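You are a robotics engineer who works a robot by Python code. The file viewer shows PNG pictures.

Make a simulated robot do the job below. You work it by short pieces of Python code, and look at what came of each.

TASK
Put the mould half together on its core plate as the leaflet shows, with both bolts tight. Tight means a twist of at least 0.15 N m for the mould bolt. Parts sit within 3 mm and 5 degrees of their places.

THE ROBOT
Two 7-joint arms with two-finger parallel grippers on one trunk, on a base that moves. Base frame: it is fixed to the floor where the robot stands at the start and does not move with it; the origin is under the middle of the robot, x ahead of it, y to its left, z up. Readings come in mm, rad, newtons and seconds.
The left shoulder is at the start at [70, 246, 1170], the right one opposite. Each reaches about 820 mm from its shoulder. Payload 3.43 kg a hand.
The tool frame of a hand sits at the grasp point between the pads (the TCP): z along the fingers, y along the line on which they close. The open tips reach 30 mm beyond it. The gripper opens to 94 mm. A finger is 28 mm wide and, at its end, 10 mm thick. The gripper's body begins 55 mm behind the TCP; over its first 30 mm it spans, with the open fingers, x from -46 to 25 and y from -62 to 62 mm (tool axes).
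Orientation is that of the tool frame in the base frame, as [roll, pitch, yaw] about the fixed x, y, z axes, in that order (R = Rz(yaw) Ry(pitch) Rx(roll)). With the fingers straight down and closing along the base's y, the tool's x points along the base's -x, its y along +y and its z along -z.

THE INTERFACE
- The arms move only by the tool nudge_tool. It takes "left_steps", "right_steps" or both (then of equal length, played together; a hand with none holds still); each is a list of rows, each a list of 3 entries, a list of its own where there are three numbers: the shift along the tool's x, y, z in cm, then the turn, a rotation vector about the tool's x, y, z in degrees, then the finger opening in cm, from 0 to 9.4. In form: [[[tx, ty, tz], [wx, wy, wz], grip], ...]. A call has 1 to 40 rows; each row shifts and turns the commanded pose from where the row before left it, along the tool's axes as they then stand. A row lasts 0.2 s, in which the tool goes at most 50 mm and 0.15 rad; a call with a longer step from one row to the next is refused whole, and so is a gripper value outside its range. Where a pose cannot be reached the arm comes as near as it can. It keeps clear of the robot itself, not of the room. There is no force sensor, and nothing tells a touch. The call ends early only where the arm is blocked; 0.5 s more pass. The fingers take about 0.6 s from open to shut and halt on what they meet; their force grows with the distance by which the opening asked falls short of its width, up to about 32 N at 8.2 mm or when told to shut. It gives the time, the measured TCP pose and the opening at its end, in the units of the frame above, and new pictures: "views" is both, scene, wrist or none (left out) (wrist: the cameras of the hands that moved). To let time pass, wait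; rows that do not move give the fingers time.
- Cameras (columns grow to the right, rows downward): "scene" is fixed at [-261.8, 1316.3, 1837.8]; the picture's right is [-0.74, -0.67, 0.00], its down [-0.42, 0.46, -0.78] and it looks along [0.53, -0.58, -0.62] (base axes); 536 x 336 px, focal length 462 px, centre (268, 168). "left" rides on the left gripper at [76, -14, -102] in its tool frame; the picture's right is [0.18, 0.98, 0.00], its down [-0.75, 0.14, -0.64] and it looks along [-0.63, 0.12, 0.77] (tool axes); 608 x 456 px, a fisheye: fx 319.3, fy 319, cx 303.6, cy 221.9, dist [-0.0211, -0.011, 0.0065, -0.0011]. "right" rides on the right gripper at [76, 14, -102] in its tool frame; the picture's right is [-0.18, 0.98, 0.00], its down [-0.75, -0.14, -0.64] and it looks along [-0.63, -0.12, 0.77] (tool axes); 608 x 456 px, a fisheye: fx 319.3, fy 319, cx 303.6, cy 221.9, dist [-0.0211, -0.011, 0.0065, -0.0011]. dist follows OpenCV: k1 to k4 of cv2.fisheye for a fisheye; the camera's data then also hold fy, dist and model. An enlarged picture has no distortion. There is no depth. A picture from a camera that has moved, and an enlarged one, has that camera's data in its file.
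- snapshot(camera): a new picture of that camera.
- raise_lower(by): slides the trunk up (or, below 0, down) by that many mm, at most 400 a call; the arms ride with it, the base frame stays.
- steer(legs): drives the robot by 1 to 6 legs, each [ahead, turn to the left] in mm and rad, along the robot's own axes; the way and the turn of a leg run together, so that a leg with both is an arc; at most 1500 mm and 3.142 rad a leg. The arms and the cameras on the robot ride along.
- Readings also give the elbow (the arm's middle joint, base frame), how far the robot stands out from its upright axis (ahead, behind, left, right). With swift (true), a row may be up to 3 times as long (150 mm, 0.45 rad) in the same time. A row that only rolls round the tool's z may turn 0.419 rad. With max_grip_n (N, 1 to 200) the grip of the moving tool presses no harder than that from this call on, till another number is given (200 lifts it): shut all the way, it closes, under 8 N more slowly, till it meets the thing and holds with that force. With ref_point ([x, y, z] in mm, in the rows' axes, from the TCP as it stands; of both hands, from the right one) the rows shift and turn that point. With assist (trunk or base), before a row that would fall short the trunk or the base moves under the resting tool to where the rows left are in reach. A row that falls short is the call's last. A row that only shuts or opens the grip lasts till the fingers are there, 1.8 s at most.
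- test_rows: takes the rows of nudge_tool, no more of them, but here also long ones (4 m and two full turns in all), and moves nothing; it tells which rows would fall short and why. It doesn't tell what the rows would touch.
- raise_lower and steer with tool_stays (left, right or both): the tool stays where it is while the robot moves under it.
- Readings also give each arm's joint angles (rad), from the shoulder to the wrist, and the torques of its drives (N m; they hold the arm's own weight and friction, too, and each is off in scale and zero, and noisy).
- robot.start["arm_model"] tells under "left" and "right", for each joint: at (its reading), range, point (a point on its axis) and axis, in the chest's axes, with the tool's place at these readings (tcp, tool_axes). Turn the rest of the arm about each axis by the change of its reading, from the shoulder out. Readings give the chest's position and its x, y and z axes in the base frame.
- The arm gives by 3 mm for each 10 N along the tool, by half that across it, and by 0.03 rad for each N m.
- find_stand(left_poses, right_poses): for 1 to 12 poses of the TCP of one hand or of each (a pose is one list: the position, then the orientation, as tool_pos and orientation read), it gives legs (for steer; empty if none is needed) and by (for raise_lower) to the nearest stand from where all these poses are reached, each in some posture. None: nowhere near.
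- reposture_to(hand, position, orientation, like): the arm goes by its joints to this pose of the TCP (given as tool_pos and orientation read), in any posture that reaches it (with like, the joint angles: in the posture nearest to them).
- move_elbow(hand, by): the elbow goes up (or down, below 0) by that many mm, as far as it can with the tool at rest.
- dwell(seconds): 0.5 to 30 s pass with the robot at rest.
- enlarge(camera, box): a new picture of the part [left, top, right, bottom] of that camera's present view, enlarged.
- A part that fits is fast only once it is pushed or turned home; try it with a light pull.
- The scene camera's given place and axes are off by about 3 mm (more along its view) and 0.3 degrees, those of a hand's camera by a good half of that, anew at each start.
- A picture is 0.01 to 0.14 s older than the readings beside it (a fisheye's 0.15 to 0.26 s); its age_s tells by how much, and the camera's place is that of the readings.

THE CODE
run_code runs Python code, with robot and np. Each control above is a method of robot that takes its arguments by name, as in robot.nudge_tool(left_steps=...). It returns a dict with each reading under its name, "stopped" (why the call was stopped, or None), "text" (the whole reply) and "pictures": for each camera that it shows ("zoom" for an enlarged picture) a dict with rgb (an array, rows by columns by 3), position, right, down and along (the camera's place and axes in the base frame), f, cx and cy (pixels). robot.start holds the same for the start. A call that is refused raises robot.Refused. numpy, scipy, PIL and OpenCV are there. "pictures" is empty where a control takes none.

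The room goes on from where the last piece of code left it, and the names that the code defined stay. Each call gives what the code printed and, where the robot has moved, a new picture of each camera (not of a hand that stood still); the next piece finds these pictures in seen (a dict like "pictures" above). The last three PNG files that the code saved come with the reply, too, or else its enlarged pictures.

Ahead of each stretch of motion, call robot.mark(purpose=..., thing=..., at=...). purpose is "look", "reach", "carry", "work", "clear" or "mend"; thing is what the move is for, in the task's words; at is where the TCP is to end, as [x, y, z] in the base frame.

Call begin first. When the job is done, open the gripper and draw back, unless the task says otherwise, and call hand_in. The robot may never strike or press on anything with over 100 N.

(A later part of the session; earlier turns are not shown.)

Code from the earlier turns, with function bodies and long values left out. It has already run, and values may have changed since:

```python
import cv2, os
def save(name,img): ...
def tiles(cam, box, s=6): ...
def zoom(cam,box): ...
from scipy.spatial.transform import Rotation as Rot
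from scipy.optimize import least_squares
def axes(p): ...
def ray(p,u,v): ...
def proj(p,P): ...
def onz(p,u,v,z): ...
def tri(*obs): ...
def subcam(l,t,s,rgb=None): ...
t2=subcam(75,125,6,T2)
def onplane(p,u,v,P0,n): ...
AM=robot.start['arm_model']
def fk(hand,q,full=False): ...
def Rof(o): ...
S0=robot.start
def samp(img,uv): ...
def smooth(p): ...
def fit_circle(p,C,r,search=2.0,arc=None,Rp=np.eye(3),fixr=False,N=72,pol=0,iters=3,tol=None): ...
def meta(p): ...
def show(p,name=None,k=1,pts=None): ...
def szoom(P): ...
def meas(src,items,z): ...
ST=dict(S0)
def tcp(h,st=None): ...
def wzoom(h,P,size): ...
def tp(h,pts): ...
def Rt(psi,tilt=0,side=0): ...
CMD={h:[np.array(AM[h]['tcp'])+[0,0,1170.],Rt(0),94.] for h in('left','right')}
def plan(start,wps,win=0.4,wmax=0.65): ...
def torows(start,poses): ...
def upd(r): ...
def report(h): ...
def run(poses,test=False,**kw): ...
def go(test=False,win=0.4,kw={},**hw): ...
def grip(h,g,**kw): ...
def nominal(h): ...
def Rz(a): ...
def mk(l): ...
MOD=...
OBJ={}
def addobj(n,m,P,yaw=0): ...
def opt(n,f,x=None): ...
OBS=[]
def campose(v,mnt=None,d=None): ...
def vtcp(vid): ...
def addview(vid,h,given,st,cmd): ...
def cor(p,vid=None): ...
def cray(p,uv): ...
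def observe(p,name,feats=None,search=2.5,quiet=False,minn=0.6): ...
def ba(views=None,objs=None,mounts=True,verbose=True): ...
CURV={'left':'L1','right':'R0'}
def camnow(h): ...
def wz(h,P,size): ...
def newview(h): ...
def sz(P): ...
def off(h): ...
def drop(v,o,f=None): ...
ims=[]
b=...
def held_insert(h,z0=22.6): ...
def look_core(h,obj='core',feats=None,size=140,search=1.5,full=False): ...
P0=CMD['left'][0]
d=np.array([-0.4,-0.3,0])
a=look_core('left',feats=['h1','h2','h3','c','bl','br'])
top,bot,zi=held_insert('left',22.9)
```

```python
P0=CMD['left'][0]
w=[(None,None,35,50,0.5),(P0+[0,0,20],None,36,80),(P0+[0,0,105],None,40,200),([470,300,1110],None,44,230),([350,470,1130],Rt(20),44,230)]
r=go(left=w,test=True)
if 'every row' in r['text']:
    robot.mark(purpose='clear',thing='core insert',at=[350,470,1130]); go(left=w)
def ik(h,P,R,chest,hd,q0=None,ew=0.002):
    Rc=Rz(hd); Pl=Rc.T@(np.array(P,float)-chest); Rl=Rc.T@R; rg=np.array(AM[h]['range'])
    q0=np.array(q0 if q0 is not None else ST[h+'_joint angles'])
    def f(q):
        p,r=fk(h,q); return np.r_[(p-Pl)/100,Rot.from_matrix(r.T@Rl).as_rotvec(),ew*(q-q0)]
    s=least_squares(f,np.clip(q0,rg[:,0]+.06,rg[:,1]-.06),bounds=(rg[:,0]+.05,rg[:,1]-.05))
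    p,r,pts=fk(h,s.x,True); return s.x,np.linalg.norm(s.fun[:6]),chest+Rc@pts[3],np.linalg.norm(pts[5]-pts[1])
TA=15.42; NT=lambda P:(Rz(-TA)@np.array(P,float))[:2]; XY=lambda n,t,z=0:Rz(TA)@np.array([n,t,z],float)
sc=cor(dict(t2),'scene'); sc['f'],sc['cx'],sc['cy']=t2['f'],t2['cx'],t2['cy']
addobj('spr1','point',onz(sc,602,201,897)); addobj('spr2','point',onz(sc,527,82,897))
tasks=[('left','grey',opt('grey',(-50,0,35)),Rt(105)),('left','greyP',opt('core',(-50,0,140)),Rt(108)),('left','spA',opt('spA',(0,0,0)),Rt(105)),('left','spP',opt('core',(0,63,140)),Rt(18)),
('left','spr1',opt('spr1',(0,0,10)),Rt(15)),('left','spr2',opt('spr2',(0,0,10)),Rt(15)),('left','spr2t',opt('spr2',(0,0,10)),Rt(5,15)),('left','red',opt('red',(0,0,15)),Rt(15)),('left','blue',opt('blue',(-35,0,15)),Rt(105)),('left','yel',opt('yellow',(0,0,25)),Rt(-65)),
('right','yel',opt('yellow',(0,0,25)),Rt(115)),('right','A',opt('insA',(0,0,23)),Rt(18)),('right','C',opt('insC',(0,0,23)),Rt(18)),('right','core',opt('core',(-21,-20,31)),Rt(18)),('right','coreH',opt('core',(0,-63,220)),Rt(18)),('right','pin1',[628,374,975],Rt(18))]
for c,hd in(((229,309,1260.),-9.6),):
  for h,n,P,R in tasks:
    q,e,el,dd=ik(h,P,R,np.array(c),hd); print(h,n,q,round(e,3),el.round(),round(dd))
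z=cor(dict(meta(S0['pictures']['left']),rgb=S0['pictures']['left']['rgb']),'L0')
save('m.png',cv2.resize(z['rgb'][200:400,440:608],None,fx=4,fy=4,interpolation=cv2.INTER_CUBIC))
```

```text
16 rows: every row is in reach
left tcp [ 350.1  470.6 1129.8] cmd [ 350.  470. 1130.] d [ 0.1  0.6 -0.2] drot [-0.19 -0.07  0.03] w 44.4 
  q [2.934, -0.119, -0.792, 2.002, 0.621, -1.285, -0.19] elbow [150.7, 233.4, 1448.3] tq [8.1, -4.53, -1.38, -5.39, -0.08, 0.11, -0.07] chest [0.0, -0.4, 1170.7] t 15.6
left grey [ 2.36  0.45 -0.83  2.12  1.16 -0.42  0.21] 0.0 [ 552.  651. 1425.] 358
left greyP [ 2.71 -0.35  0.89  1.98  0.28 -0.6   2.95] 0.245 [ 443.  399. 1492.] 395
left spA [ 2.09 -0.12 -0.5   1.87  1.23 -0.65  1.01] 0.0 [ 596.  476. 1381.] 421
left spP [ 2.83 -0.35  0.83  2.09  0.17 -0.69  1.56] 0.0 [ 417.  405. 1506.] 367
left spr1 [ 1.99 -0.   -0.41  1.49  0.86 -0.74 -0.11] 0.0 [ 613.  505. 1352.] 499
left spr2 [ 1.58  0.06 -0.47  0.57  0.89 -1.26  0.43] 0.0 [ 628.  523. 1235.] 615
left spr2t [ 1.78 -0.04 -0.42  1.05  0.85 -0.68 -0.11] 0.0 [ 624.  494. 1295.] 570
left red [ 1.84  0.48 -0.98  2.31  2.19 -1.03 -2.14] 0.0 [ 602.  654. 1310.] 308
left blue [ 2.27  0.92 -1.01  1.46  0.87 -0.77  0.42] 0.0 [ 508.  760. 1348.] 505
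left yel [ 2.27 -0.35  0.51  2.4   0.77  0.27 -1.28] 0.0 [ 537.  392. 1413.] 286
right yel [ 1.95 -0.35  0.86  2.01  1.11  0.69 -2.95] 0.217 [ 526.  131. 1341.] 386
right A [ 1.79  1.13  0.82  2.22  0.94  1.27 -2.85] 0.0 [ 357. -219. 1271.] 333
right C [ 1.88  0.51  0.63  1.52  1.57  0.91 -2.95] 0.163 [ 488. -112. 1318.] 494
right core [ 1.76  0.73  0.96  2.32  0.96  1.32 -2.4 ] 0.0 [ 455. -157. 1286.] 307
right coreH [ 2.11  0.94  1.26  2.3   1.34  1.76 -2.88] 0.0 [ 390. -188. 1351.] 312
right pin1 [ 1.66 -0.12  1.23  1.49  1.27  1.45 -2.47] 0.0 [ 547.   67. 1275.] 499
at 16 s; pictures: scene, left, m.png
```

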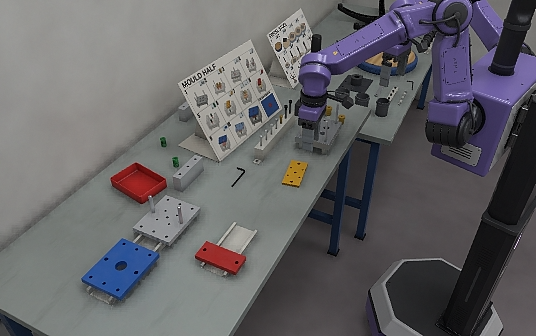

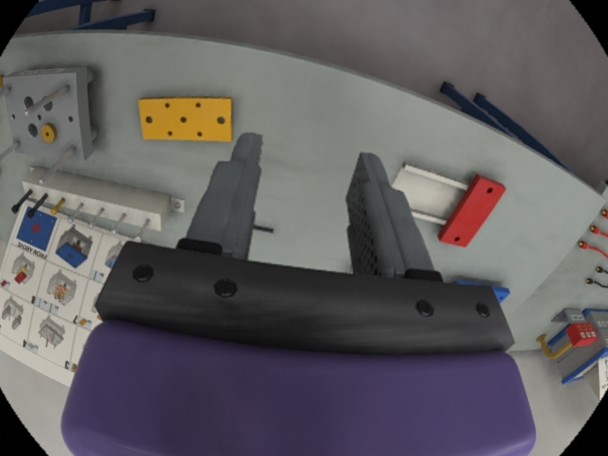

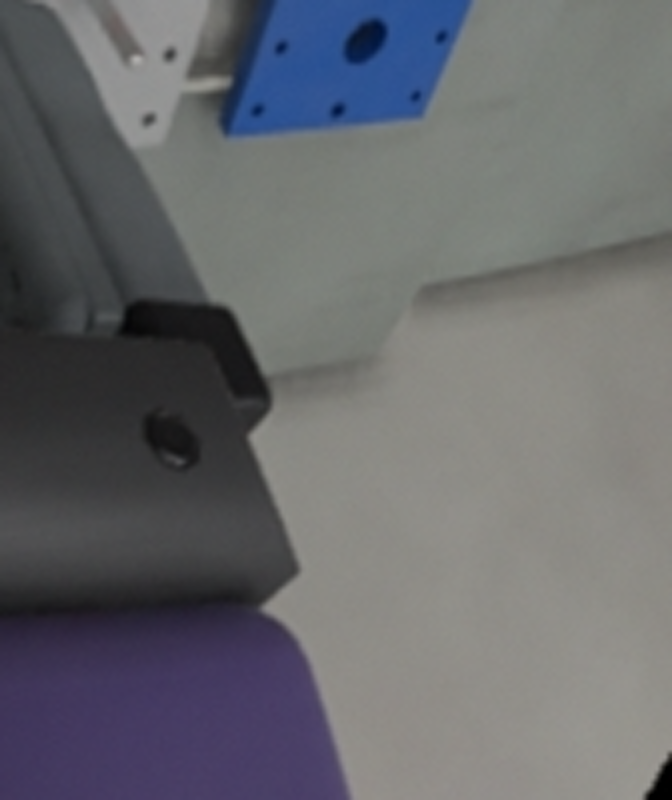

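```python
_AX={h:np.array(AM[h]['axis'])/np.linalg.norm(AM[h]['axis'],axis=1)[:,None] for h in AM}
def rod(a,t):
    K=np.array([[0,-a[2],a[1]],[a[2],0,-a[0]],[-a[1],a[0],0]]); return np.eye(3)+np.sin(t)*K+(1-np.cos(t))*K@K
def fkj(h,q):
    m=AM[h];R=np.eye(3);t=np.zeros(3);pts=[];ax=[]
    for i in range(7):
        a=_AX[h][i];p=np.array(m['point'][i]);pts.append(R@p+t);ax.append(R@a)
        Ri=rod(a,q[i]-m['at'][i]);t=t+R@(p-Ri@p);R=R@Ri
    P=R@np.array(m['tcp'])+t;pts=np.array(pts);ax=np.array(ax)
    return P,R@np.array(m['tool_axes']).T,pts,np.vstack([np.cross(ax,P-pts).T/300,ax.T])
def ik2(h,P,R,chest,hd,q0,it=80,use7=False):
    Rc=Rz(hd);Pl=Rc.T@(np.array(P,float)-chest);Rl=Rc.T@R;rg=np.array(AM[h]['range']);q=np.array(q0,float)
    lo,hi=rg[:,0].copy(),rg[:,1].copy()
    if not use7: lo[6],hi[6]=-9,9
    for k in range(it):
        p,r,pts,J=fkj(h,q);e=np.r_[(Pl-p)/300,Rot.from_matrix(Rl@r.T).as_rotvec()];n=np.linalg.norm(e)
        if n>0.3:e*=0.3/n
        Ji=J.T@np.linalg.inv(J@J.T+1e-4*np.eye(6))
        g=np.exp(-(q-lo)*3)-np.exp(-(hi-q)*3)
        q=np.clip(q+Ji@e+(0.3 if k<it-8 else 0)*(np.eye(7)-Ji@J)@g,lo+.01,hi-.01)
    return q,n,chest+Rc@pts[3],np.linalg.norm(pts[5]-pts[1]),np.minimum(q-lo,hi-q)[:6].min()
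QL=[2.3,0.1,-0.6,1.8,0.85,-0.8,-0.5];QR=[2.0,0.3,1.0,1.8,1.3,1.4,-2.3]
tasks=[('left','grey',opt('grey',(-50,0,35)),Rt(105)),('left','greyP',opt('core',(-50,0,135)),Rt(108)),('left','greyP2',opt('core',(50,0,135)),Rt(-72)),('left','spA',opt('spA',(0,0,0)),Rt(105)),('left','spPl',opt('core',(0,63,150)),Rt(18)),('left','spPr',opt('core',(0,-63,150)),Rt(18)),
('left','spr2t',opt('spr2',(0,0,10)),Rt(5,20)),('left','red',opt('red',(0,0,15)),Rt(15)),('left','blue',opt('blue',(-35,0,15)),Rt(105)),
('right','yel',opt('yellow',(0,0,25)),Rt(-65)),('right','yel2',opt('yellow',(0,0,25)),Rt(115)),('right','A',opt('insA',(0,0,23)),Rt(18)),('right','C',opt('insC',(0,0,23)),Rt(18)),('right','core',opt('core',(-21,-20,31)),Rt(18)),('right','coreH',opt('core',(0,-63,220)),Rt(18)),('right','pin1',[628,374,975],Rt(18))]
for nt,hd,z in(((303,237),-25,1170),((303,237),-25,1260),((290,200),-35,1200),((250,230),-15,1200)):
  c=XY(*nt,z); print('STAND',nt,hd,c)
  for h,n,P,R in tasks:
    q,e,el,dd,m=ik2(h,P,R,c,hd+TA,QL if h=='left' else QR); print(' ',h,n,q,'err',round(e,3),'el',el.round(),round(dd),'m',round(m,2))
```

```text
STAND (303, 237) -25 [ 229.08  309.03 1170.  ]
  left grey [ 2.35  0.09 -1.04  2.22  1.3  -0.84  0.36] err 0.0 el [ 558.  555. 1361.] 332 m 0.29
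  left greyP [ 2.   -0.02  1.5   1.83 -0.67 -1.67  4.35] err 0.0 el [ 593.  461. 1288.] 429 m 0.38
  left greyP2 [ 1.99  0.15  1.4   1.76 -0.67 -1.68  0.96] err 0.0 el [ 605.  508. 1284.] 446 m 0.55
  left spA [ 2.51  0.19 -0.32  1.97  0.23 -0.6   1.72] err 0.0 el [ 537.  572. 1381.] 396 m 0.46
  left spPl [ 2.06  0.26  1.47  2.05 -0.63 -1.66  2.7 ] err 0.0 el [ 598.  543. 1304.] 377 m 0.46
  left spPr [ 1.96 -0.11  1.48  1.5  -0.62 -1.77  2.6 ] err 0.0 el [ 588.  434. 1276.] 498 m 0.29
  left spr2t [ 2.12  0.22 -0.04  1.29 -0.07 -0.55  0.34] err 0.0 el [ 602.  562. 1292.] 535 m 0.63
  left red [ 2.14  0.34 -1.3   2.46  1.82 -1.01 -2.01] err 0.0 el [ 583.  623. 1306.] 269 m 0.06
  left blue [ 2.02  0.61 -1.26  1.58  1.48 -1.22  0.33] err 0.0 el [ 570.  693. 1258.] 483 m 0.94
  right yel [ 1.45 -0.01  1.38  1.99  0.84  1.74 -0.69] err 0.0 el [ 545.   39. 1129.] 392 m 0.39
  right yel2 [ 1.48 -0.02  1.37  1.99  0.88  1.71 -3.81] err 0.0 el [ 546.   40. 1137.] 392 m 0.38
  right A [ 1.9   1.27  1.    2.34  1.    1.58 -3.03] err 0.0 el [ 320. -229. 1191.] 301 m 0.17
  right C [ 1.78  0.73  1.09  1.49  1.34  1.48 -3.36] err 0.0 el [ 457. -154. 1206.] 500 m 1.02
  right core [ 1.87  0.84  1.17  2.41  1.12  1.56 -2.55] err 0.0 el [ 429. -175. 1223.] 282 m 0.11
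  right coreH [ 2.17  0.92  1.46  2.19  1.39  2.04 -3.04] err 0.0 el [ 385. -183. 1279.] 342 m 0.33
  right pin1 [ 1.71 -0.05  1.44  1.54  1.18  1.73 -2.58] err 0.0 el [ 546.   51. 1205.] 490 m 0.35
STAND (303, 237) -25 [ 229.08  309.03 1260.  ]
  left grey [ 2.25  0.35 -0.84  2.12  1.39 -0.56  0.12] err 0.0 el [ 574.  623. 1411.] 358 m 0.39
  left greyP [ 1.75 -0.05  1.4   1.85 -0.96 -1.62  4.4 ] err 0.0 el [ 612.  451. 1307.] 424 m 0.36
  left greyP2 [ 1.81  0.12  1.31  1.78 -0.92 -1.55  0.96] err 0.0 el [ 621.  500. 1322.] 441 m 0.53
  left spA [ 2.23  0.22 -0.28  1.87  0.36 -0.41  1.52] err 0.0 el [ 587.  570. 1409.] 420 m 0.62
  left spPl [ 1.91  0.21  1.32  2.09 -0.92 -1.5   2.71] err 0.0 el [ 615.  527. 1351.] 367 m 0.43
  left spPr [ 1.73 -0.12  1.43  1.53 -0.89 -1.7   2.63] err 0.0 el [ 605.  430. 1300.] 491 m 0.28
  left spr2t [ 1.88  0.19 -0.06  1.15  0.06 -0.43  0.21] err 0.0 el [ 624.  548. 1317.] 557 m 0.59
  left red [ 2.96  0.85 -1.51  2.32 -0.4   0.04 -0.72] err 0.2 el [ 411.  769. 1425.] 306 m 0.01
  left blue [ 1.93  0.78 -1.02  1.46  1.38 -0.98  0.27] err 0.0 el [ 555.  728. 1312.] 505 m 1.03
  right yel [ 1.15  0.01  1.31  1.86  0.54  1.76 -0.78] err 0.0 el [ 518.   35. 1134.] 421 m 0.41
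  right yel2 [ 1.17  0.01  1.29  1.86  0.58  1.73 -3.9 ] err 0.0 el [ 522.   37. 1141.] 421 m 0.41
  right A [ 1.83  1.12  0.78  2.22  0.95  1.25 -2.83] err 0.0 el [ 360. -217. 1276.] 332 m 0.29
  right C [ 1.61  0.66  1.06  1.39  1.34  1.29 -3.3 ] err 0.0 el [ 472. -141. 1254.] 519 m 1.06
  right core [ 1.73  0.75  0.99  2.32  0.94  1.36 -2.41] err 0.0 el [ 453. -160. 1279.] 307 m 0.19
  right coreH [ 2.02  0.95  1.34  2.3   1.28  1.82 -2.89] err 0.0 el [ 393. -191. 1337.] 312 m 0.21
  right pin1 [ 1.47 -0.06  1.4   1.5   0.97  1.68 -2.55] err 0.0 el [ 546.   54. 1225.] 499 m 0.34
STAND (290, 200) -35 [ 226.38  269.91 1200.  ]
  left grey [ 2.1   0.39 -1.25  2.09  1.62 -1.05  0.14] err 0.0 el [ 634.  531. 1322.] 367 m 0.42
  left greyP [ 2.01  0.27  1.39  2.13 -0.77 -1.55  4.46] err 0.0 el [ 637.  437. 1318.] 356 m 0.38
  left greyP2 [ 2.06  0.48  1.25  2.07 -0.77 -1.55  1.02] err 0.0 el [ 640.  498. 1319.] 371 m 0.44
  left spA [ 2.37  0.2  -0.69  2.01  0.89 -0.6   1.02] err 0.0 el [ 600.  480. 1385.] 387 m 0.5
  left spPl [ 2.07  0.58  1.36  2.34 -0.73 -1.61  2.81] err 0.0 el [ 636.  529. 1319.] 301 m 0.17
  left spPr [ 1.99  0.22  1.36  1.85 -0.71 -1.63  2.69] err 0.0 el [ 637.  422. 1313.] 424 m 0.62
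  left spr2t [ 2.14  0.33 -0.36  1.43  0.52 -0.42 -0.27] err 0.0 el [ 638.  494. 1323.] 511 m 0.73
  left red [ 2.    0.75 -1.37  2.22  1.93 -1.16 -2.03] err 0.0 el [ 615.  626. 1274.] 333 m 0.29
  left blue [ 1.89  1.01 -1.32  1.29  1.61 -1.33  0.34] err 0.0 el [ 580.  682. 1233.] 535 m 1.08
  right yel [ 1.18 -0.27  1.42  1.7   0.57  1.92 -0.98] err 0.0 el [ 479.   29. 1091.] 458 m 0.13
  right yel2 [ 1.19 -0.27  1.41  1.7   0.59  1.91 -4.11] err 0.0 el [ 481.   30. 1095.] 458 m 0.13
  right A [ 1.79  0.8   1.05  2.15  1.1   1.4  -2.87] err 0.0 el [ 351. -238. 1234.] 350 m 0.36
  right C [ 1.61  0.34  1.21  1.22  1.29  1.5  -3.39] err 0.0 el [ 452. -147. 1201.] 547 m 0.74
  right core [ 1.73  0.45  1.24  2.18  1.1   1.52 -2.53] err 0.0 el [ 431. -172. 1233.] 344 m 0.34
  right coreH [ 2.07  0.56  1.47  2.03  1.43  1.86 -2.95] err 0.0 el [ 383. -185. 1323.] 381 m 0.48
  right pin1 [ 1.53 -0.39  1.5   1.18  0.98  1.82 -2.77] err 0.055 el [ 497.   58. 1187.] 553 m 0.01
STAND (250, 230) -15 [ 179.85  288.19 1200.  ]
  left grey [ 2.38  0.2  -0.65  1.93  0.76 -0.66  0.86] err 0.0 el [ 457.  612. 1387.] 406 m 0.58
  left greyP [ 1.88 -0.11  1.47  1.68 -0.76 -1.69  4.14] err 0.0 el [ 520.  476. 1285.] 461 m 0.29
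  left greyP2 [ 1.87 -0.01  1.4   1.52 -0.74 -1.71  0.74] err 0.0 el [ 526.  504. 1280.] 495 m 0.39
  left spA [ 2.22  0.32  0.06  1.54 -0.16 -0.81  2.11] err 0.0 el [ 485.  625. 1343.] 491 m 0.72
  left spPl [ 1.98  0.15  1.41  1.87 -0.72 -1.63  2.45] err 0.0 el [ 516.  551. 1312.] 419 m 0.55
  left spPr [ 1.84 -0.26  1.48  1.28 -0.71 -1.81  2.39] err 0.0 el [ 511.  433. 1271.] 537 m 0.14
  left spr2t [ 1.52  0.01 -0.14  0.25  0.42 -1.08  0.34] err 0.064 el [ 528.  548. 1121.] 625 m 0.22
  left red [ 2.35  0.27 -0.93  2.29  1.44 -0.58 -1.72] err 0.0 el [ 453.  636. 1380.] 313 m 0.22
  left blue [ 2.01  0.55 -0.92  1.3   1.12 -1.08  0.66] err 0.0 el [ 466.  708. 1283.] 533 m 0.95
  right yel [ 1.43  0.11  1.33  1.9   0.86  1.65 -0.66] err 0.0 el [ 539.   42. 1153.] 412 m 0.51
  right yel2 [ 1.46  0.1   1.31  1.9   0.9   1.61 -3.78] err 0.0 el [ 540.   44. 1162.] 412 m 0.5
  right A [ 1.88  1.38  0.93  2.3   0.94  1.52 -2.96] err 0.0 el [ 335. -237. 1207.] 312 m 0.22
  right C [ 1.76  0.84  1.03  1.45  1.36  1.41 -3.31] err 0.0 el [ 464. -155. 1225.] 508 m 1.07
  right core [ 1.85  0.93  1.07  2.36  1.06  1.49 -2.49] err 0.0 el [ 443. -173. 1240.] 296 m 0.16
  right coreH [ 2.13  1.05  1.39  2.21  1.29  2.03 -2.98] err 0.0 el [ 400. -193. 1285.] 337 m 0.31
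  right pin1 [ 1.66  0.07  1.38  1.47  1.17  1.67 -2.56] err 0.0 el [ 542.   54. 1220.] 503 m 0.47
at 16 s; pictures: none, as the robot has not moved
```

```python
def basepose(st=None):
    st=st or ST; A=np.array(st['chest axes']); return np.array(st['chest position']),np.degrees(np.arctan2(A[0][1],A[0][0]))
def steer(legs,**kw):
    c0,h0=basepose(); r=robot.steer(legs=legs,**kw); upd(r); c1,h1=basepose()
    for h in CMD:
        if kw.get('tool_stays') in(h,'both'): continue
        CMD[h]=[c1+Rz(h1-h0)@(CMD[h][0]-c0),Rz(h1-h0)@CMD[h][1],CMD[h][2]]
    print(r['stopped'],ST['robot x, y, heading'],c1,h1)
    for h in CMD: report(h)
    return r
c=XY(280,225); b=np.arctan2(c[1],c[0])
robot.mark(purpose='reach',thing='core insert',at=(opt('insA','c')+[0,0,23]).tolist())
r=steer([[0,float(b)],[float(np.hypot(*c[:2])),0],[0,float(np.radians(-9.6)-b)]])
print(r['text'])
```

```text
None [218.6, 287.5, -0.237] [ 219.   285.2 1170. ] -13.162107650005751
left tcp [ 666.8  662.7 1129.8] cmd [ 666.92  663.55 1129.3 ] d [-0.12 -0.85  0.5 ] drot [-0.1   0.05 -0.16] w 44.4 
  q [2.932, -0.117, -0.792, 2.0, 0.618, -1.285, -0.188] elbow [421.3, 478.5, 1450.6] tq [8.93, -3.79, -1.3, -5.38, 0.01, 0.02, -0.1] chest [219.0, 285.2, 1170.0] t 23.3
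right tcp [ 572.   230.3 1151.5] cmd [ 572.88  230.69 1152.  ] d [-0.88 -0.39 -0.5 ] drot [-0.06  0.13 -0.05] w 93.8 
  q [2.149, 0.304, 1.534, 1.815, 1.524, 1.915, -2.257] elbow [449.9, -83.2, 1324.8] tq [13.51, 1.83, 7.53, -4.33, -0.04, -0.05, -0.04] chest [219.0, 285.2, 1170.0] t 23.3
clock: 23.3
left_tool_pos: [666.8, 662.7, 1129.8]
left_orientation: [-3.14, -0.001, -3.025]
left_width: 44.4
left_joint angles: [2.932, -0.117, -0.792, 2.0, 0.618, -1.285, -0.188]
left_joint torques: [8.93, -3.79, -1.3, -5.38, 0.01, 0.02, -0.1]
left_elbow: [421.3, 478.5, 1450.6]
right_tool_pos: [572.0, 230.3, 1151.5]
right_orientation: [-3.14, -0.002, 2.911]
right_width: 93.8
right_joint angles: [2.149, 0.304, 1.534, 1.815, 1.524, 1.915, -2.257]
right_joint torques: [13.51, 1.83, 7.53, -4.33, -0.04, -0.05, -0.04]
right_elbow: [449.9, -83.2, 1324.8]
trunk travel left (down, up): [-750.0, 90.0]
robot x, y, heading: [218.6, 287.5, -0.237]
stands out: [418.0, 272.0, 530.0, 357.0]
chest position: [219.0, 285.2, 1170.0]
chest axes: [[0.9737, -0.2277, 0.0], [0.2277, 0.9737, -0.0004], [0.0001, 0.0004, 1.0]]
at 23 s; pictures: scene, right, left
```

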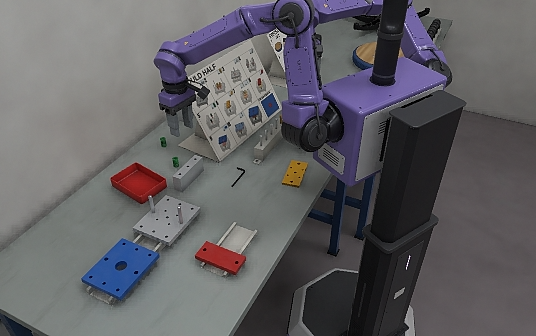

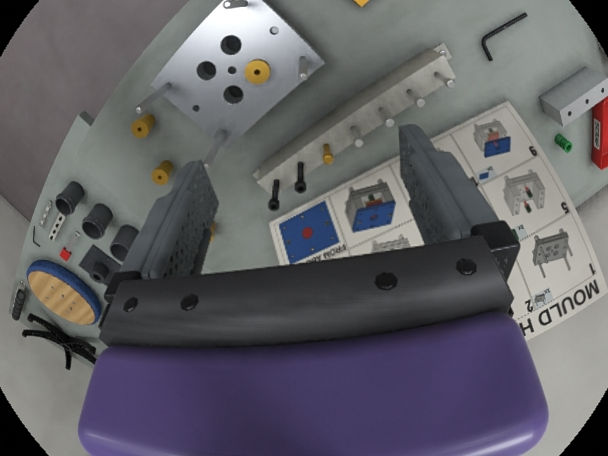

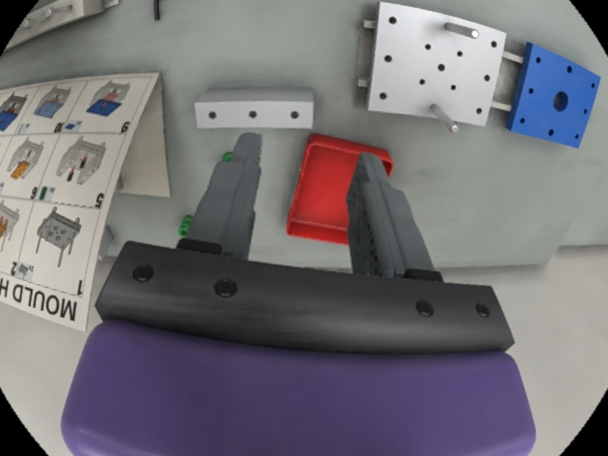

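```python
newview('left');newview('right')
a=wz('right',opt('core','c'),170); observe(a,'core',['h1','h2','h3','c','bl','br'],search=3)
addobj('i0','insert',opt('core',(21,20,8))); observe(a,'i0',search=2.5)
for n in('insA','insB'):
    b=wz('right',opt(n,'c'),70); observe(b,n)
b=wz('right',opt('spA','c'),170); observe(b,'spA')
c=wz('left',opt('spA','c'),150); observe(c,'spA',search=3)
d=wz('left',opt('grey','c'),190); observe(d,'grey',search=3)
e=wz('left',opt('blue','c'),200); observe(e,'blue',search=3)
ba()
rk1=wz('right',[645,320,930],170); rk2=wz('right',[680,180,940],170)
save('m.png',np.vstack([np.hstack([show(a),show(d)]),np.hstack([show(rk1),show(rk2)])]))
```

```text
R7 core {'h1': [-0.2, 1.2], 'h2': [-0.3, 1.3], 'h3': [-0.3, 1.4], 'c': [-0.3, 1.3], 'bl': [-0.2, 1.5], 'br': [-0.3, 1.1]}
R7 i0 {'c': [-0.3, 1.0]}
R7 insA {'c': [-0.4, 0.8]}
R7 insB {'c': [-0.3, 0.6]}
R7 spA {'c': [-0.3, 0.5], 'f': [-0.2, 0.8], 'n': [-0.3, 0.2]}
L6 spA {'c': [0.2, 1.1], 'f': [0.2, 1.1], 'n': [0.2, 1.2]}
L6 grey {'c': [0.9, 0.5], 'bl': [1.1, 0.3], 'br': [0.8, 0.7], 'h0': [0.9, 0.4], 'h1': [0.9, 0.6], 'h2': [0.9, 0.6], 'h3': [1.0, 0.5], 'g0': [1.0, 0.2], 'g1': [0.8, 0.7], 'g2': [0.9, 0.8], 'g3': [1.2, 0.4]}
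L6 blue {'c': [1.0, 0.3], 'bl': [1.2, 0.0], 'br': [0.9, 0.6], 'pf': [0.9, 0.3], 'pn': [1.1, 0.4], 'g0': [1.1, -0.0], 'g1': [0.8, 0.6], 'g2': [0.9, 0.7], 'g3': [1.3, 0.0]}
cost 73.2 n 471 rms mm 0.044 bad []
 mount left [-1.06 -1.38  0.4   2.86  4.17 -2.84]
 mount right [-0.43 -0.32 -1.35 -4.38 -0.88 -1.12]
 mount scene [ 2.1   2.28 -1.14  0.15 -0.81 -3.05]
 view L4 [-0.18  0.57 -0.09  0.49  0.23 -0.15] true-cmd [ 0.76  0.04 -0.26] [0.09 0.07 0.02]
 view L5 [ 0.61 -0.02  0.94  0.13  0.08 -0.02] true-cmd [ 0.75 -0.31  1.18] [0.1  0.07 0.08]
 view L6 [-0.21 -0.81  0.12  0.26  0.98  0.99] true-cmd [ 0.03 -1.53  0.47] [-0.1   0.11 -0.02]
 view R7 [ 0.07 -1.09 -0.32  0.65 -0.17  0.67] true-cmd [ 0.22 -1.73 -0.38] [-0.02  0.1   0.  ]
 obj yellow [479.89 365.6  867.37 -64.88]
 obj grey [604.61 800.24 892.15  15.41]
 obj blue [551.52 993.11 891.99  15.42]
 obj red [388.84 792.6  884.23  15.44]
 obj spA [721.58 621.26 914.59 -74.57]
 obj insL [419.8  487.95 891.37   0.  ]
 obj insA [547.02   3.48 891.56   0.  ]
 obj insB [622.91 -16.17 891.52   0.  ]
 obj insC [747.4  -17.66 891.23   0.  ]
 obj spr1 [806.11 606.4  897.     0.  ]
 obj spr2 [931.85 561.56 897.     0.  ]
 obj i0 [552.75 186.54 922.27   0.  ]
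at 23 s; pictures: m.png
```

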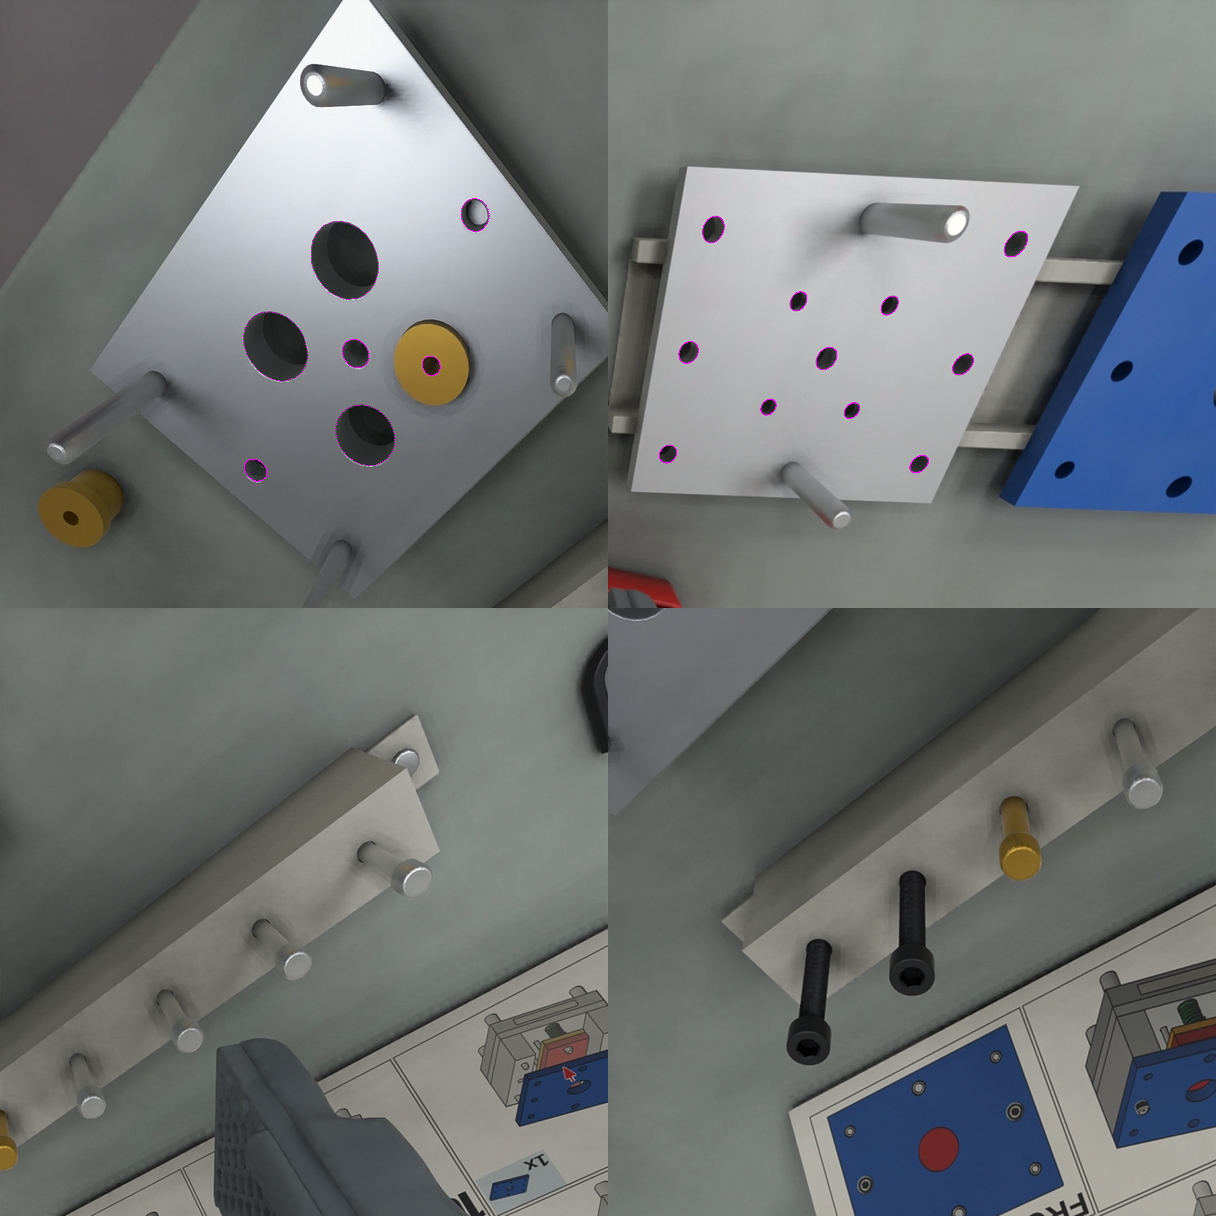

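```python
def tgo(purpose,thing,at=None,**kw):
    kw2={k:v for k,v in kw.items() if k in('left','right','win')}
    r=go(test=True,**kw2)
    assert 'every row is in reach' in r['text'], 'not reachable'
    if purpose:
        h='left' if 'left' in kw else 'right'
        if at is None: at=[w[0] for w in kw[h] if w[0] is not None][-1]
        robot.mark(purpose=purpose,thing=thing,at=[float(x) for x in at])
    return go(**kw)
def loc(h,items,size=None,search=2.0,free=[],new=True):
    """new view of hand h, fitted to known things"""
    if new: newview(h)
    ims=[]
    for it in items:
        n,fs=(it,None) if isinstance(it,str) else it
        ns=n if isinstance(n,(list,tuple)) else [n]
        pts=np.array([opt(k,f) for k in ns for f in (fs if fs and k==ns[0] else MOD[OBJ[k]['m']])])
        sz_=size or max(np.ptp(pts,axis=0).max()*1.1+35,55)
        p=wz(h,(pts.max(0)+pts.min(0))/2,sz_)
        for k in ns: observe(p,k,fs if k==ns[0] else None,search=search)
        ims.append(p)
    ba(views=[CURV[h]],objs=free,mounts=False); return ims
def mosaic(ps,name='m.png',n=2):
    ims=[show(p) if isinstance(p,dict) else p for p in ps]; ims=[cv2.resize(i,(608,int(608*i.shape[0]/i.shape[1]))) for i in ims]
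    ims=[np.vstack([i,np.zeros((608-i.shape[0],608,3),np.uint8)]) for i in ims]
    while len(ims)%n: ims.append(np.zeros((608,608,3),np.uint8))
    save(name,np.vstack([np.hstack(ims[i:i+n]) for i in range(0,len(ims),n)]))
PSI=OBJ['core']['x'][3]
A=opt('insA','c')
tgo('reach','core insert',at=A+[0,0,23],right=[(A+[0,35,180],Rt(-8),46,230),(A+[0,0,100],None,42,200),(A+[0,0,55],None,42,120),(A+[0,0,47],None,42,30)])
ims=loc('right',['insA','insB',('core',['bl','br','c','h1','h2','h3'])]); mosaic(ims,n=3)
```

```text
12 rows: every row is in reach
right tcp [547.7   2.8 939.7] cmd [547.02   3.48 938.56] d [ 0.68 -0.68  1.14] drot [0.28 0.08 0.06] w 42.2 
  q [1.892, 1.061, 1.094, 2.264, 1.107, 1.576, -2.531] elbow [334.8, -240.8, 1209.1] tq [11.5, -2.11, 7.47, -0.48, -0.06, -0.13, 0.01] chest [219.5, 283.8, 1171.3] t 26.2
R8 insA {'c': [-0.4, 0.2]}
R8 insB {'c': [-0.1, 0.1]}
R8 core {'br': [-0.2, 0.3], 'c': [-0.2, 0.4], 'h1': [-1.0, 1.0], 'h2': [-0.2, 0.4], 'h3': [-0.3, 0.4]}
cost 7.6 n 20 rms mm 0.266 bad []
 view R8 [ 0.53 -0.23 -0.28  0.28  1.19  0.73] true-cmd [ 1.12 -1.25  0.08] [ 0.23  0.16 -0.01]
at 26 s; pictures: scene, right, m.png
```

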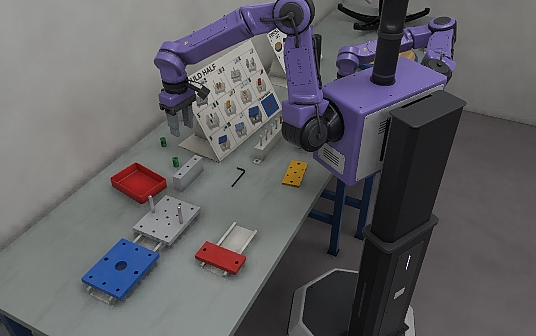

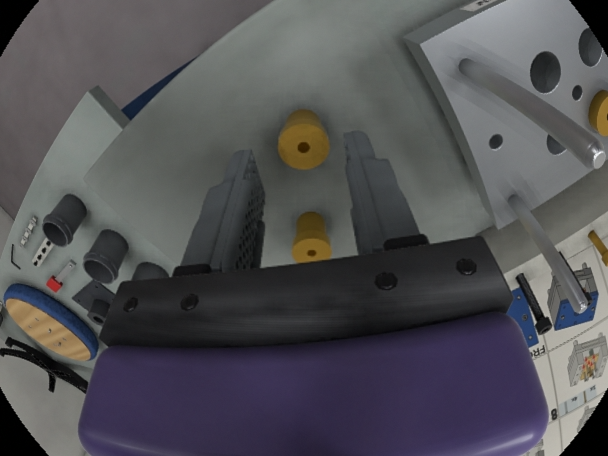

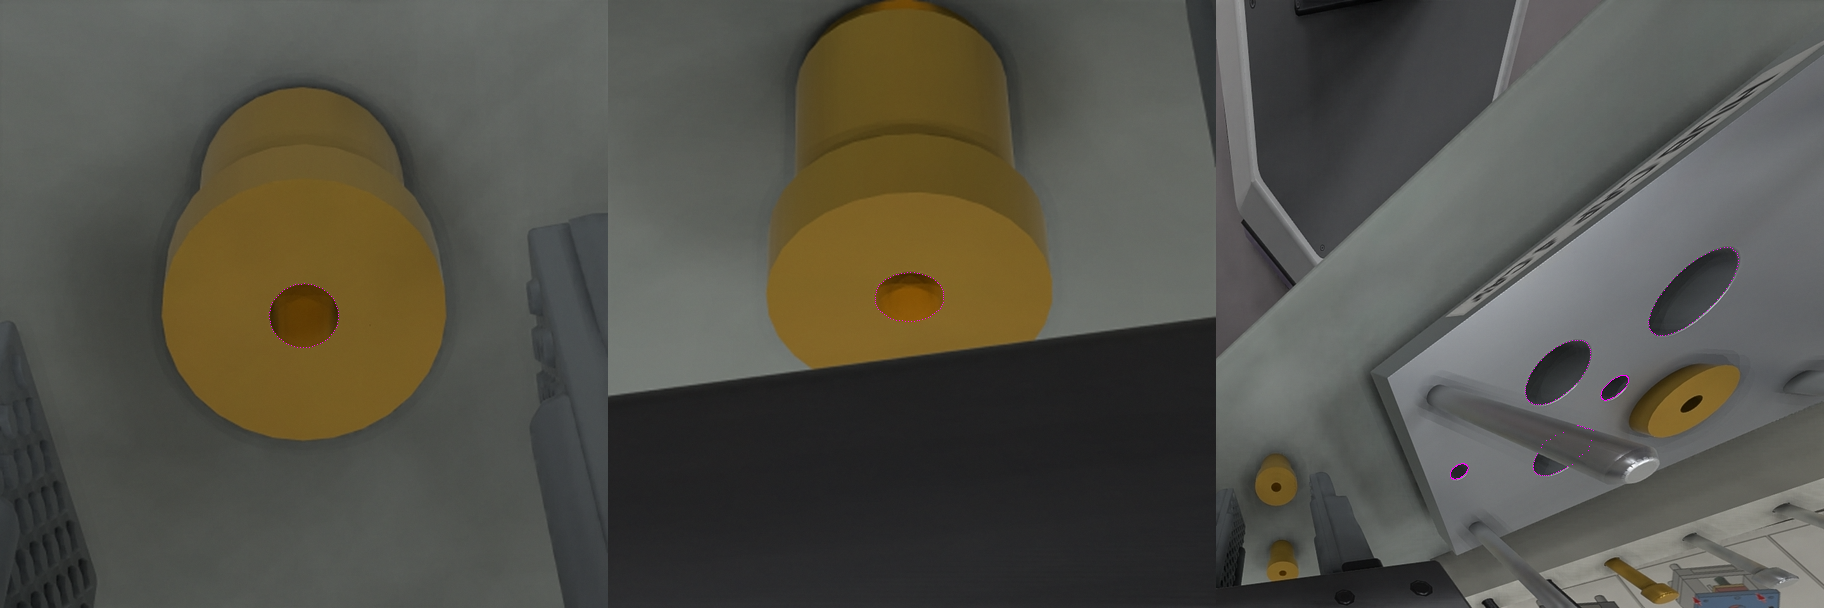

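```python
drop('R8','core',['h1']); ba(views=['R8'],objs=[],mounts=False)
def pick_insert(name,hole):
    h='right'; A=opt(name,'c'); o=off(h); tgt=A+[0,0,23]-o
    robot.mark(purpose='reach',thing='core insert',at=tgt.tolist())
    go(right=[(tgt+[0,0,12],None,38,60),(tgt,None,35,40),(None,None,18,50,0.4),(None,None,18,50,0.3)])
    assert 23<ST['right_width']<28
    hov=opt('core',hole)+[0,0,53+5]-o; P0=CMD[h][0]; u=(hov-P0)*[1,1,0]; u/=np.linalg.norm(u)
    tgo('carry','core insert',at=hov-[0,0,27],right=[(P0+[0,0,40],None,None,150),([P0[0]+u[0]*25,P0[1]+u[1]*25,1068],Rt(6),None,230),([hov[0]-u[0]*8,hov[1]-u[1]*8,1070],Rt(PSI),None,200),(hov+[0,0,65],None,None,150),(hov+[0,0,8],None,None,120),(hov,None,None,25)])
def held_insert(h,z0=22.9):
    P,R=vtcp(CURV[h]); zi=wz(h,P+R@[0,0,35],55); o=zi['position']
    q1=fit_circle(zi,P+R@[0.5,0,z0],3.27,search=2.6); q2=fit_circle(zi,q1['C'],13.48,search=1)
    k=13.485/q2['r']; top=o+(q2['C']-o)*k
    az=np.degrees(np.arctan2(*(o-P)[[1,0]]))
    q3=fit_circle(zi,top-[0,0,30],10.97,arc=(az-70,az+70),search=1.2)
    print('r',round(q1['r'],3),round(q2['r'],3),q3 and round(q3['r'],3),'top',R.T@(top-P),'bottom',q3 and R.T@(q3['C']-P))
    return top,q3 and q3['C'],zi
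pick_insert('insA','h1')
ims=loc('right',[(['core','i0'],['bl','br','c','h2','h3'])],search=1.8)
top,bot,zi=held_insert('right'); print('err',opt('core','h1')-bot,opt('core','h1')-top)
mosaic(ims+[zi])
```

```text
cost 3.8 n 18 rms mm 0.049 bad []
 view R8 [ 0.52 -0.22 -0.26  0.21  1.29  0.79] true-cmd [ 1.11 -1.24  0.1 ] [ 0.22  0.17 -0.01]
right tcp [545.1   3.4 914.6] cmd [545.91   4.72 914.46] d [-0.81 -1.32  0.14] drot [0.19 0.26 0.  ] w 25.7 
  q [1.847, 1.047, 1.065, 2.257, 1.07, 1.52, -2.492] elbow [338.2, -243.8, 1201.7] tq [11.97, -1.79, 7.28, 0.11, -0.07, -0.09, -0.04] chest [219.4, 283.9, 1171.3] t 28.6
14 rows: every row is in reach
right tcp [564.5 148.9 972.3] cmd [564.43 149.91 971.35] d [ 0.07 -1.01  0.95] drot [-0.2   0.12  0.01] w 25.7 
  q [1.894, 0.553, 1.248, 2.136, 1.272, 1.553, -2.628] elbow [445.2, -153.2, 1246.1] tq [13.7, 0.59, 7.84, -1.32, -0.13, -0.13, -0.02] chest [219.5, 285.1, 1171.6] t 31.8
R9 core {'bl': [-0.1, -0.7], 'br': [-0.2, -0.3], 'c': [-0.2, -0.5], 'h2': [-0.3, -0.4], 'h3': [-0.1, -0.5]}
R9 i0 {'c': [-0.4, -1.0]}
cost 10.2 n 18 rms mm 0.107 bad []
 view R9 [0.06 0.43 0.58 0.5  0.06 0.34] true-cmd [ 0.25 -0.51  1.08] [-0.16  0.2   0.04]
r 3.282 13.491 10.942 top [-1.21 -0.07 22.84] bottom [-1.26 -0.14 52.84]
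err [-0.19 -0.84 -6.14] [ -0.23  -0.98 -36.14]
at 32 s; pictures: scene, right, m.png
```

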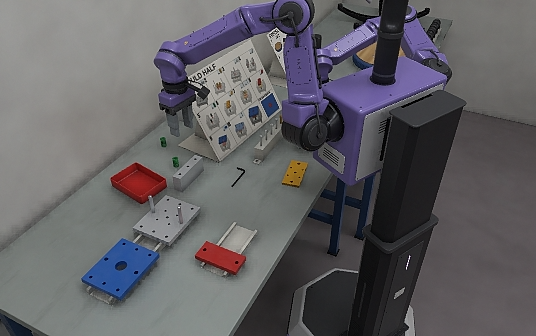

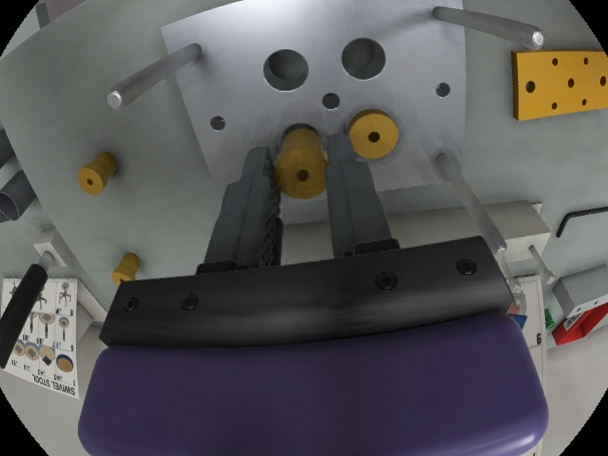

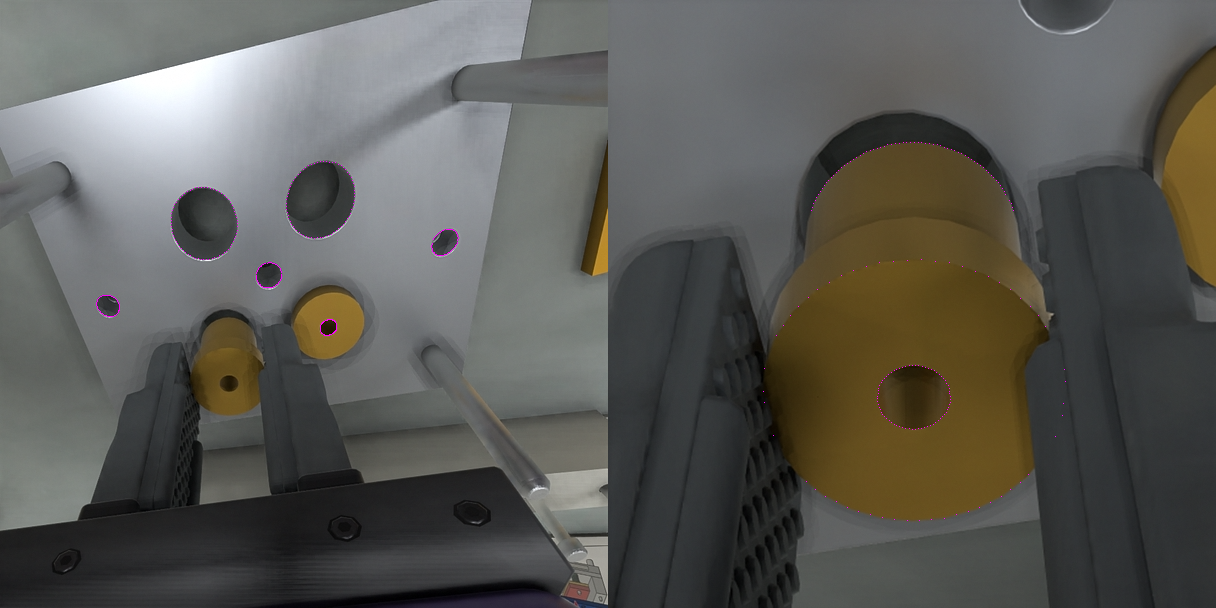

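```python
ba(views=['R9','R8','R7'],objs=['i0'],mounts=False)
def lower_insert(hole,feats,others):
    h='right'; top,bot,zi=held_insert(h); e=opt('core',hole)-bot; print('err',e)
    P0=CMD[h][0]; d=e*[1,1,0]
    go(right=[(P0+d+[0,0,-1.5],None,None,12),(P0+e+[0,0,-5],None,None,20)])
    ims=loc(h,[(['core']+others,feats)],search=1.5); top,bot,zi=held_insert(h); e=opt('core',hole)+[0,0,8]-top; print('err',e)
    if -e[2]<19 and np.hypot(*e[:2])<1.0:
        P0=CMD[h][0]; go(right=[(P0+e*[.7,.7,0]+[0,0,-3],None,None,20),(P0+e*[.7,.7,1]+[0,0,-0.3],None,None,30)])
        ims=loc(h,[(['core']+others,feats)],search=1.5); top,bot,zi=held_insert(h); e=opt('core',hole)+[0,0,8]-top; print('seated err',e)
    mosaic(ims+[zi])
lower_insert('h1',['bl','br','c','h2','h3'],[])
```

```text
cost 13.9 n 70 rms mm 0.055 bad []
 view R9 [0.09 0.4  0.39 0.49 0.18 0.25] true-cmd [ 0.28 -0.54  0.9 ] [-0.16  0.21  0.04]
 view R8 [ 0.52 -0.22 -0.26  0.21  1.29  0.79] true-cmd [ 1.11 -1.24  0.1 ] [ 0.22  0.17 -0.01]
 view R7 [ 0.08 -1.1  -0.32  0.66 -0.17  0.67] true-cmd [ 0.22 -1.73 -0.38] [-0.02  0.1   0.  ]
 obj i0 [552.88 186.36 921.49   0.  ]
r 3.282 13.499 10.938 top [-1.16 -0.07 22.76] bottom [-1.22 -0.13 52.76]
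err [-0.18 -0.81 -6.03]
right tcp [564.4 148.5 967. ] cmd [564.25 149.1  960.31] d [ 0.15 -0.6   6.69] drot [-0.27 -0.21  0.13] w 25.7 
  q [1.878, 0.555, 1.25, 2.135, 1.251, 1.559, -2.632] elbow [445.5, -155.0, 1240.4] tq [9.79, -0.95, 4.64, -1.28, -0.01, -0.24, 0.01] chest [218.0, 284.3, 1170.4] t 33.1
R10 core {'bl': [-0.4, 0.0], 'br': [-0.6, 0.9], 'c': [-0.5, 0.5], 'h2': [-0.5, 0.7], 'h3': [-0.3, 0.4]}
cost 6.1 n 16 rms mm 0.054 bad []
 view R10 [ 0.22 -0.6   0.84 -0.03  0.21  0.03] true-cmd [ 0.18 -1.38  5.39] [-0.32 -0.18  0.12]
r 3.29 13.527 11.611 top [-1.03 -0.01 22.51] bottom [-1.41  0.74 52.51]
err [  0.05   0.76 -21.74]
at 33 s; pictures: scene, right, m.png
```

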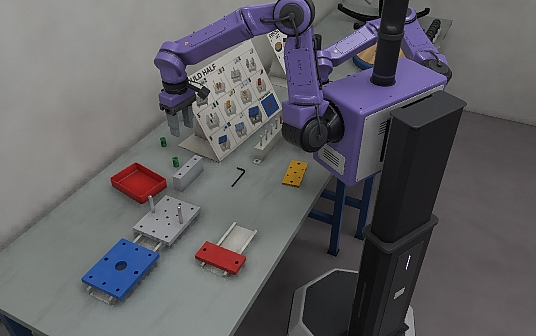

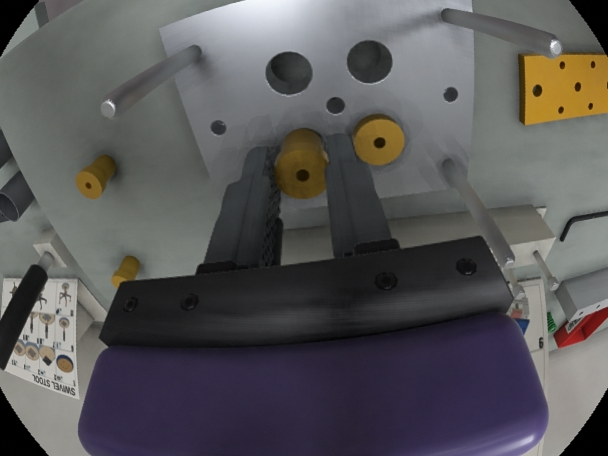

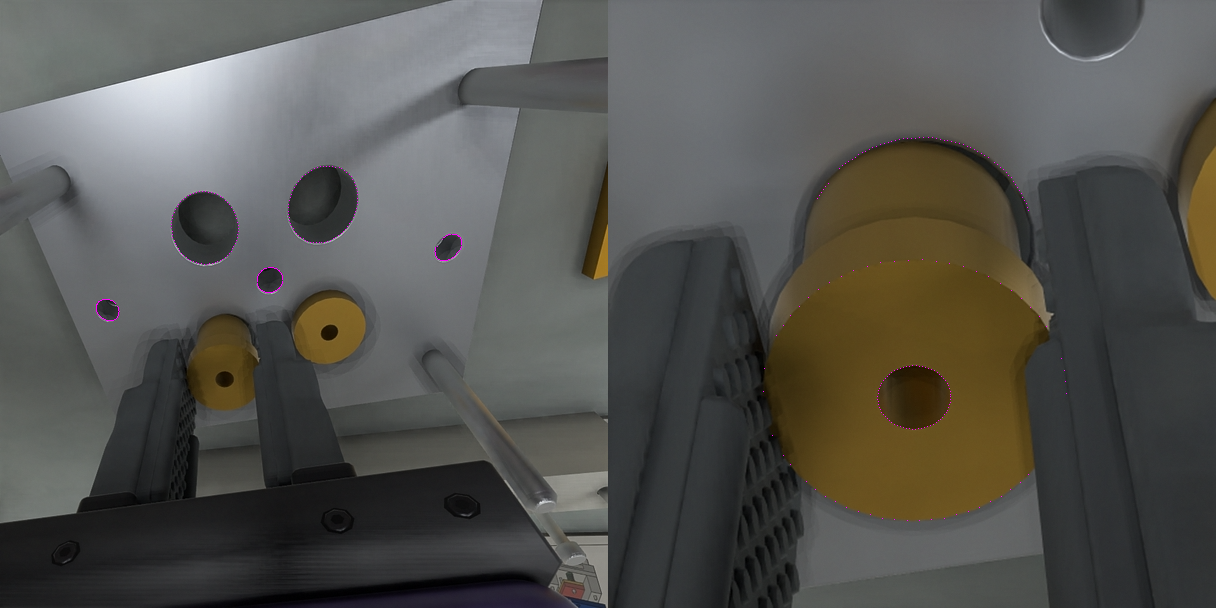

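```python
robot.mark(purpose='mend',thing='core insert',at=(CMD['right'][0]+[0,0.8,-16]).tolist())
P0=CMD['right'][0]
go(right=[(P0+[0,0.1,3.2],None,None,15),(P0+[0.1,0.9,3.4],None,None,4)])
ims=loc('right',[('core',['bl','br','c','h2','h3'])],search=1.5); top,bot,zi=held_insert('right'); print('err',opt('core','h1')+[0,0,8]-top)
mosaic(ims+[zi])
```

```text
right tcp [564.9 149.4 966.3] cmd [564.35 150.   963.71] d [ 0.55 -0.6   2.59] drot [-0.36 -0.12 -0.04] w 25.7 
  q [1.88, 0.552, 1.251, 2.136, 1.253, 1.56, -2.627] elbow [445.8, -153.6, 1237.8] tq [11.59, -0.41, 6.66, -0.81, 0.22, -0.3, -0.06] chest [217.5, 283.5, 1169.4] t 34.2
R11 core {'bl': [0.2, 0.9], 'br': [-0.1, 1.1], 'c': [0.0, 1.0], 'h2': [-0.1, 1.1], 'h3': [0.1, 1.0]}
cost 5.9 n 16 rms mm 0.047 bad []
 view R11 [-0.04 -0.97  0.2  -0.53  0.08  1.11] true-cmd [ 0.21 -1.54  1.68] [-0.41 -0.06  0.02]
r 3.294 13.584 11.585 top [-0.74  0.17 21.98] bottom [-1.07  0.12 51.98]
err [  0.3   -0.04 -21.97]
at 34 s; pictures: scene, m.png
```

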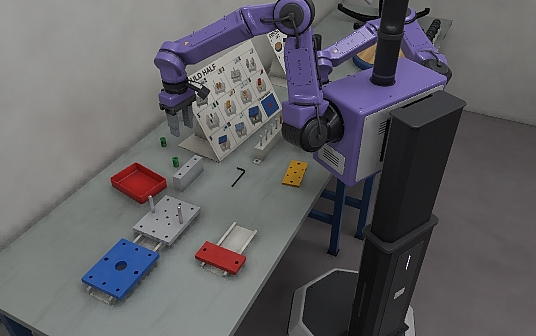

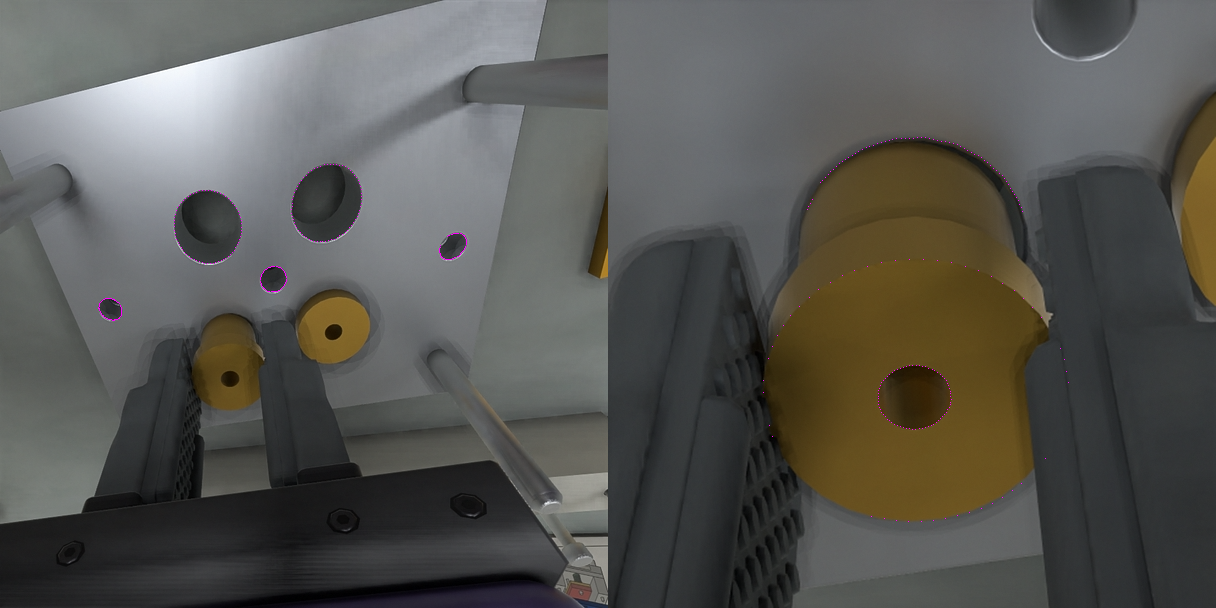

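```python
P0=CMD['right'][0]
go(right=[(P0+[0,0,3.8],None,None,10)])
ims=loc('right',[('core',['bl','br','c','h2','h3'])],search=1.5); top,bot,zi=held_insert('right'); print('err top',opt('core','h1')+[0,0,30]-top,'bot',opt('core','h1')-bot)
mosaic(ims+[zi])
```

```text
right tcp [563.8 148.9 967.9] cmd [564.35 150.   967.51] d [-0.55 -1.1   0.39] drot [ 0.01  0.07 -0.04] w 25.7 
  q [1.881, 0.557, 1.255, 2.138, 1.26, 1.56, -2.63] elbow [443.4, -152.2, 1239.4] tq [14.64, 0.55, 8.14, -1.23, 0.01, 0.01, -0.04] chest [217.8, 283.6, 1169.4] t 35.4
R12 core {'bl': [0.2, 0.5], 'br': [0.3, -0.3], 'c': [0.3, 0.1], 'h2': [0.0, -0.0], 'h3': [0.1, 0.2]}
cost 4.5 n 16 rms mm 0.056 bad []
 view R12 [ 0.04  0.05 -0.75 -0.16 -0.15  0.91] true-cmd [-0.21 -0.88 -0.83] [-0.01  0.1   0.06]
r 3.292 13.65 10.693 top [-0.46  0.25 21.37] bottom [ 0.33 -0.52 51.37]
err top [ 1.08 -0.83 -1.87] bot [ 1.64  0.16 -1.87]
at 35 s; pictures: scene, m.png
```

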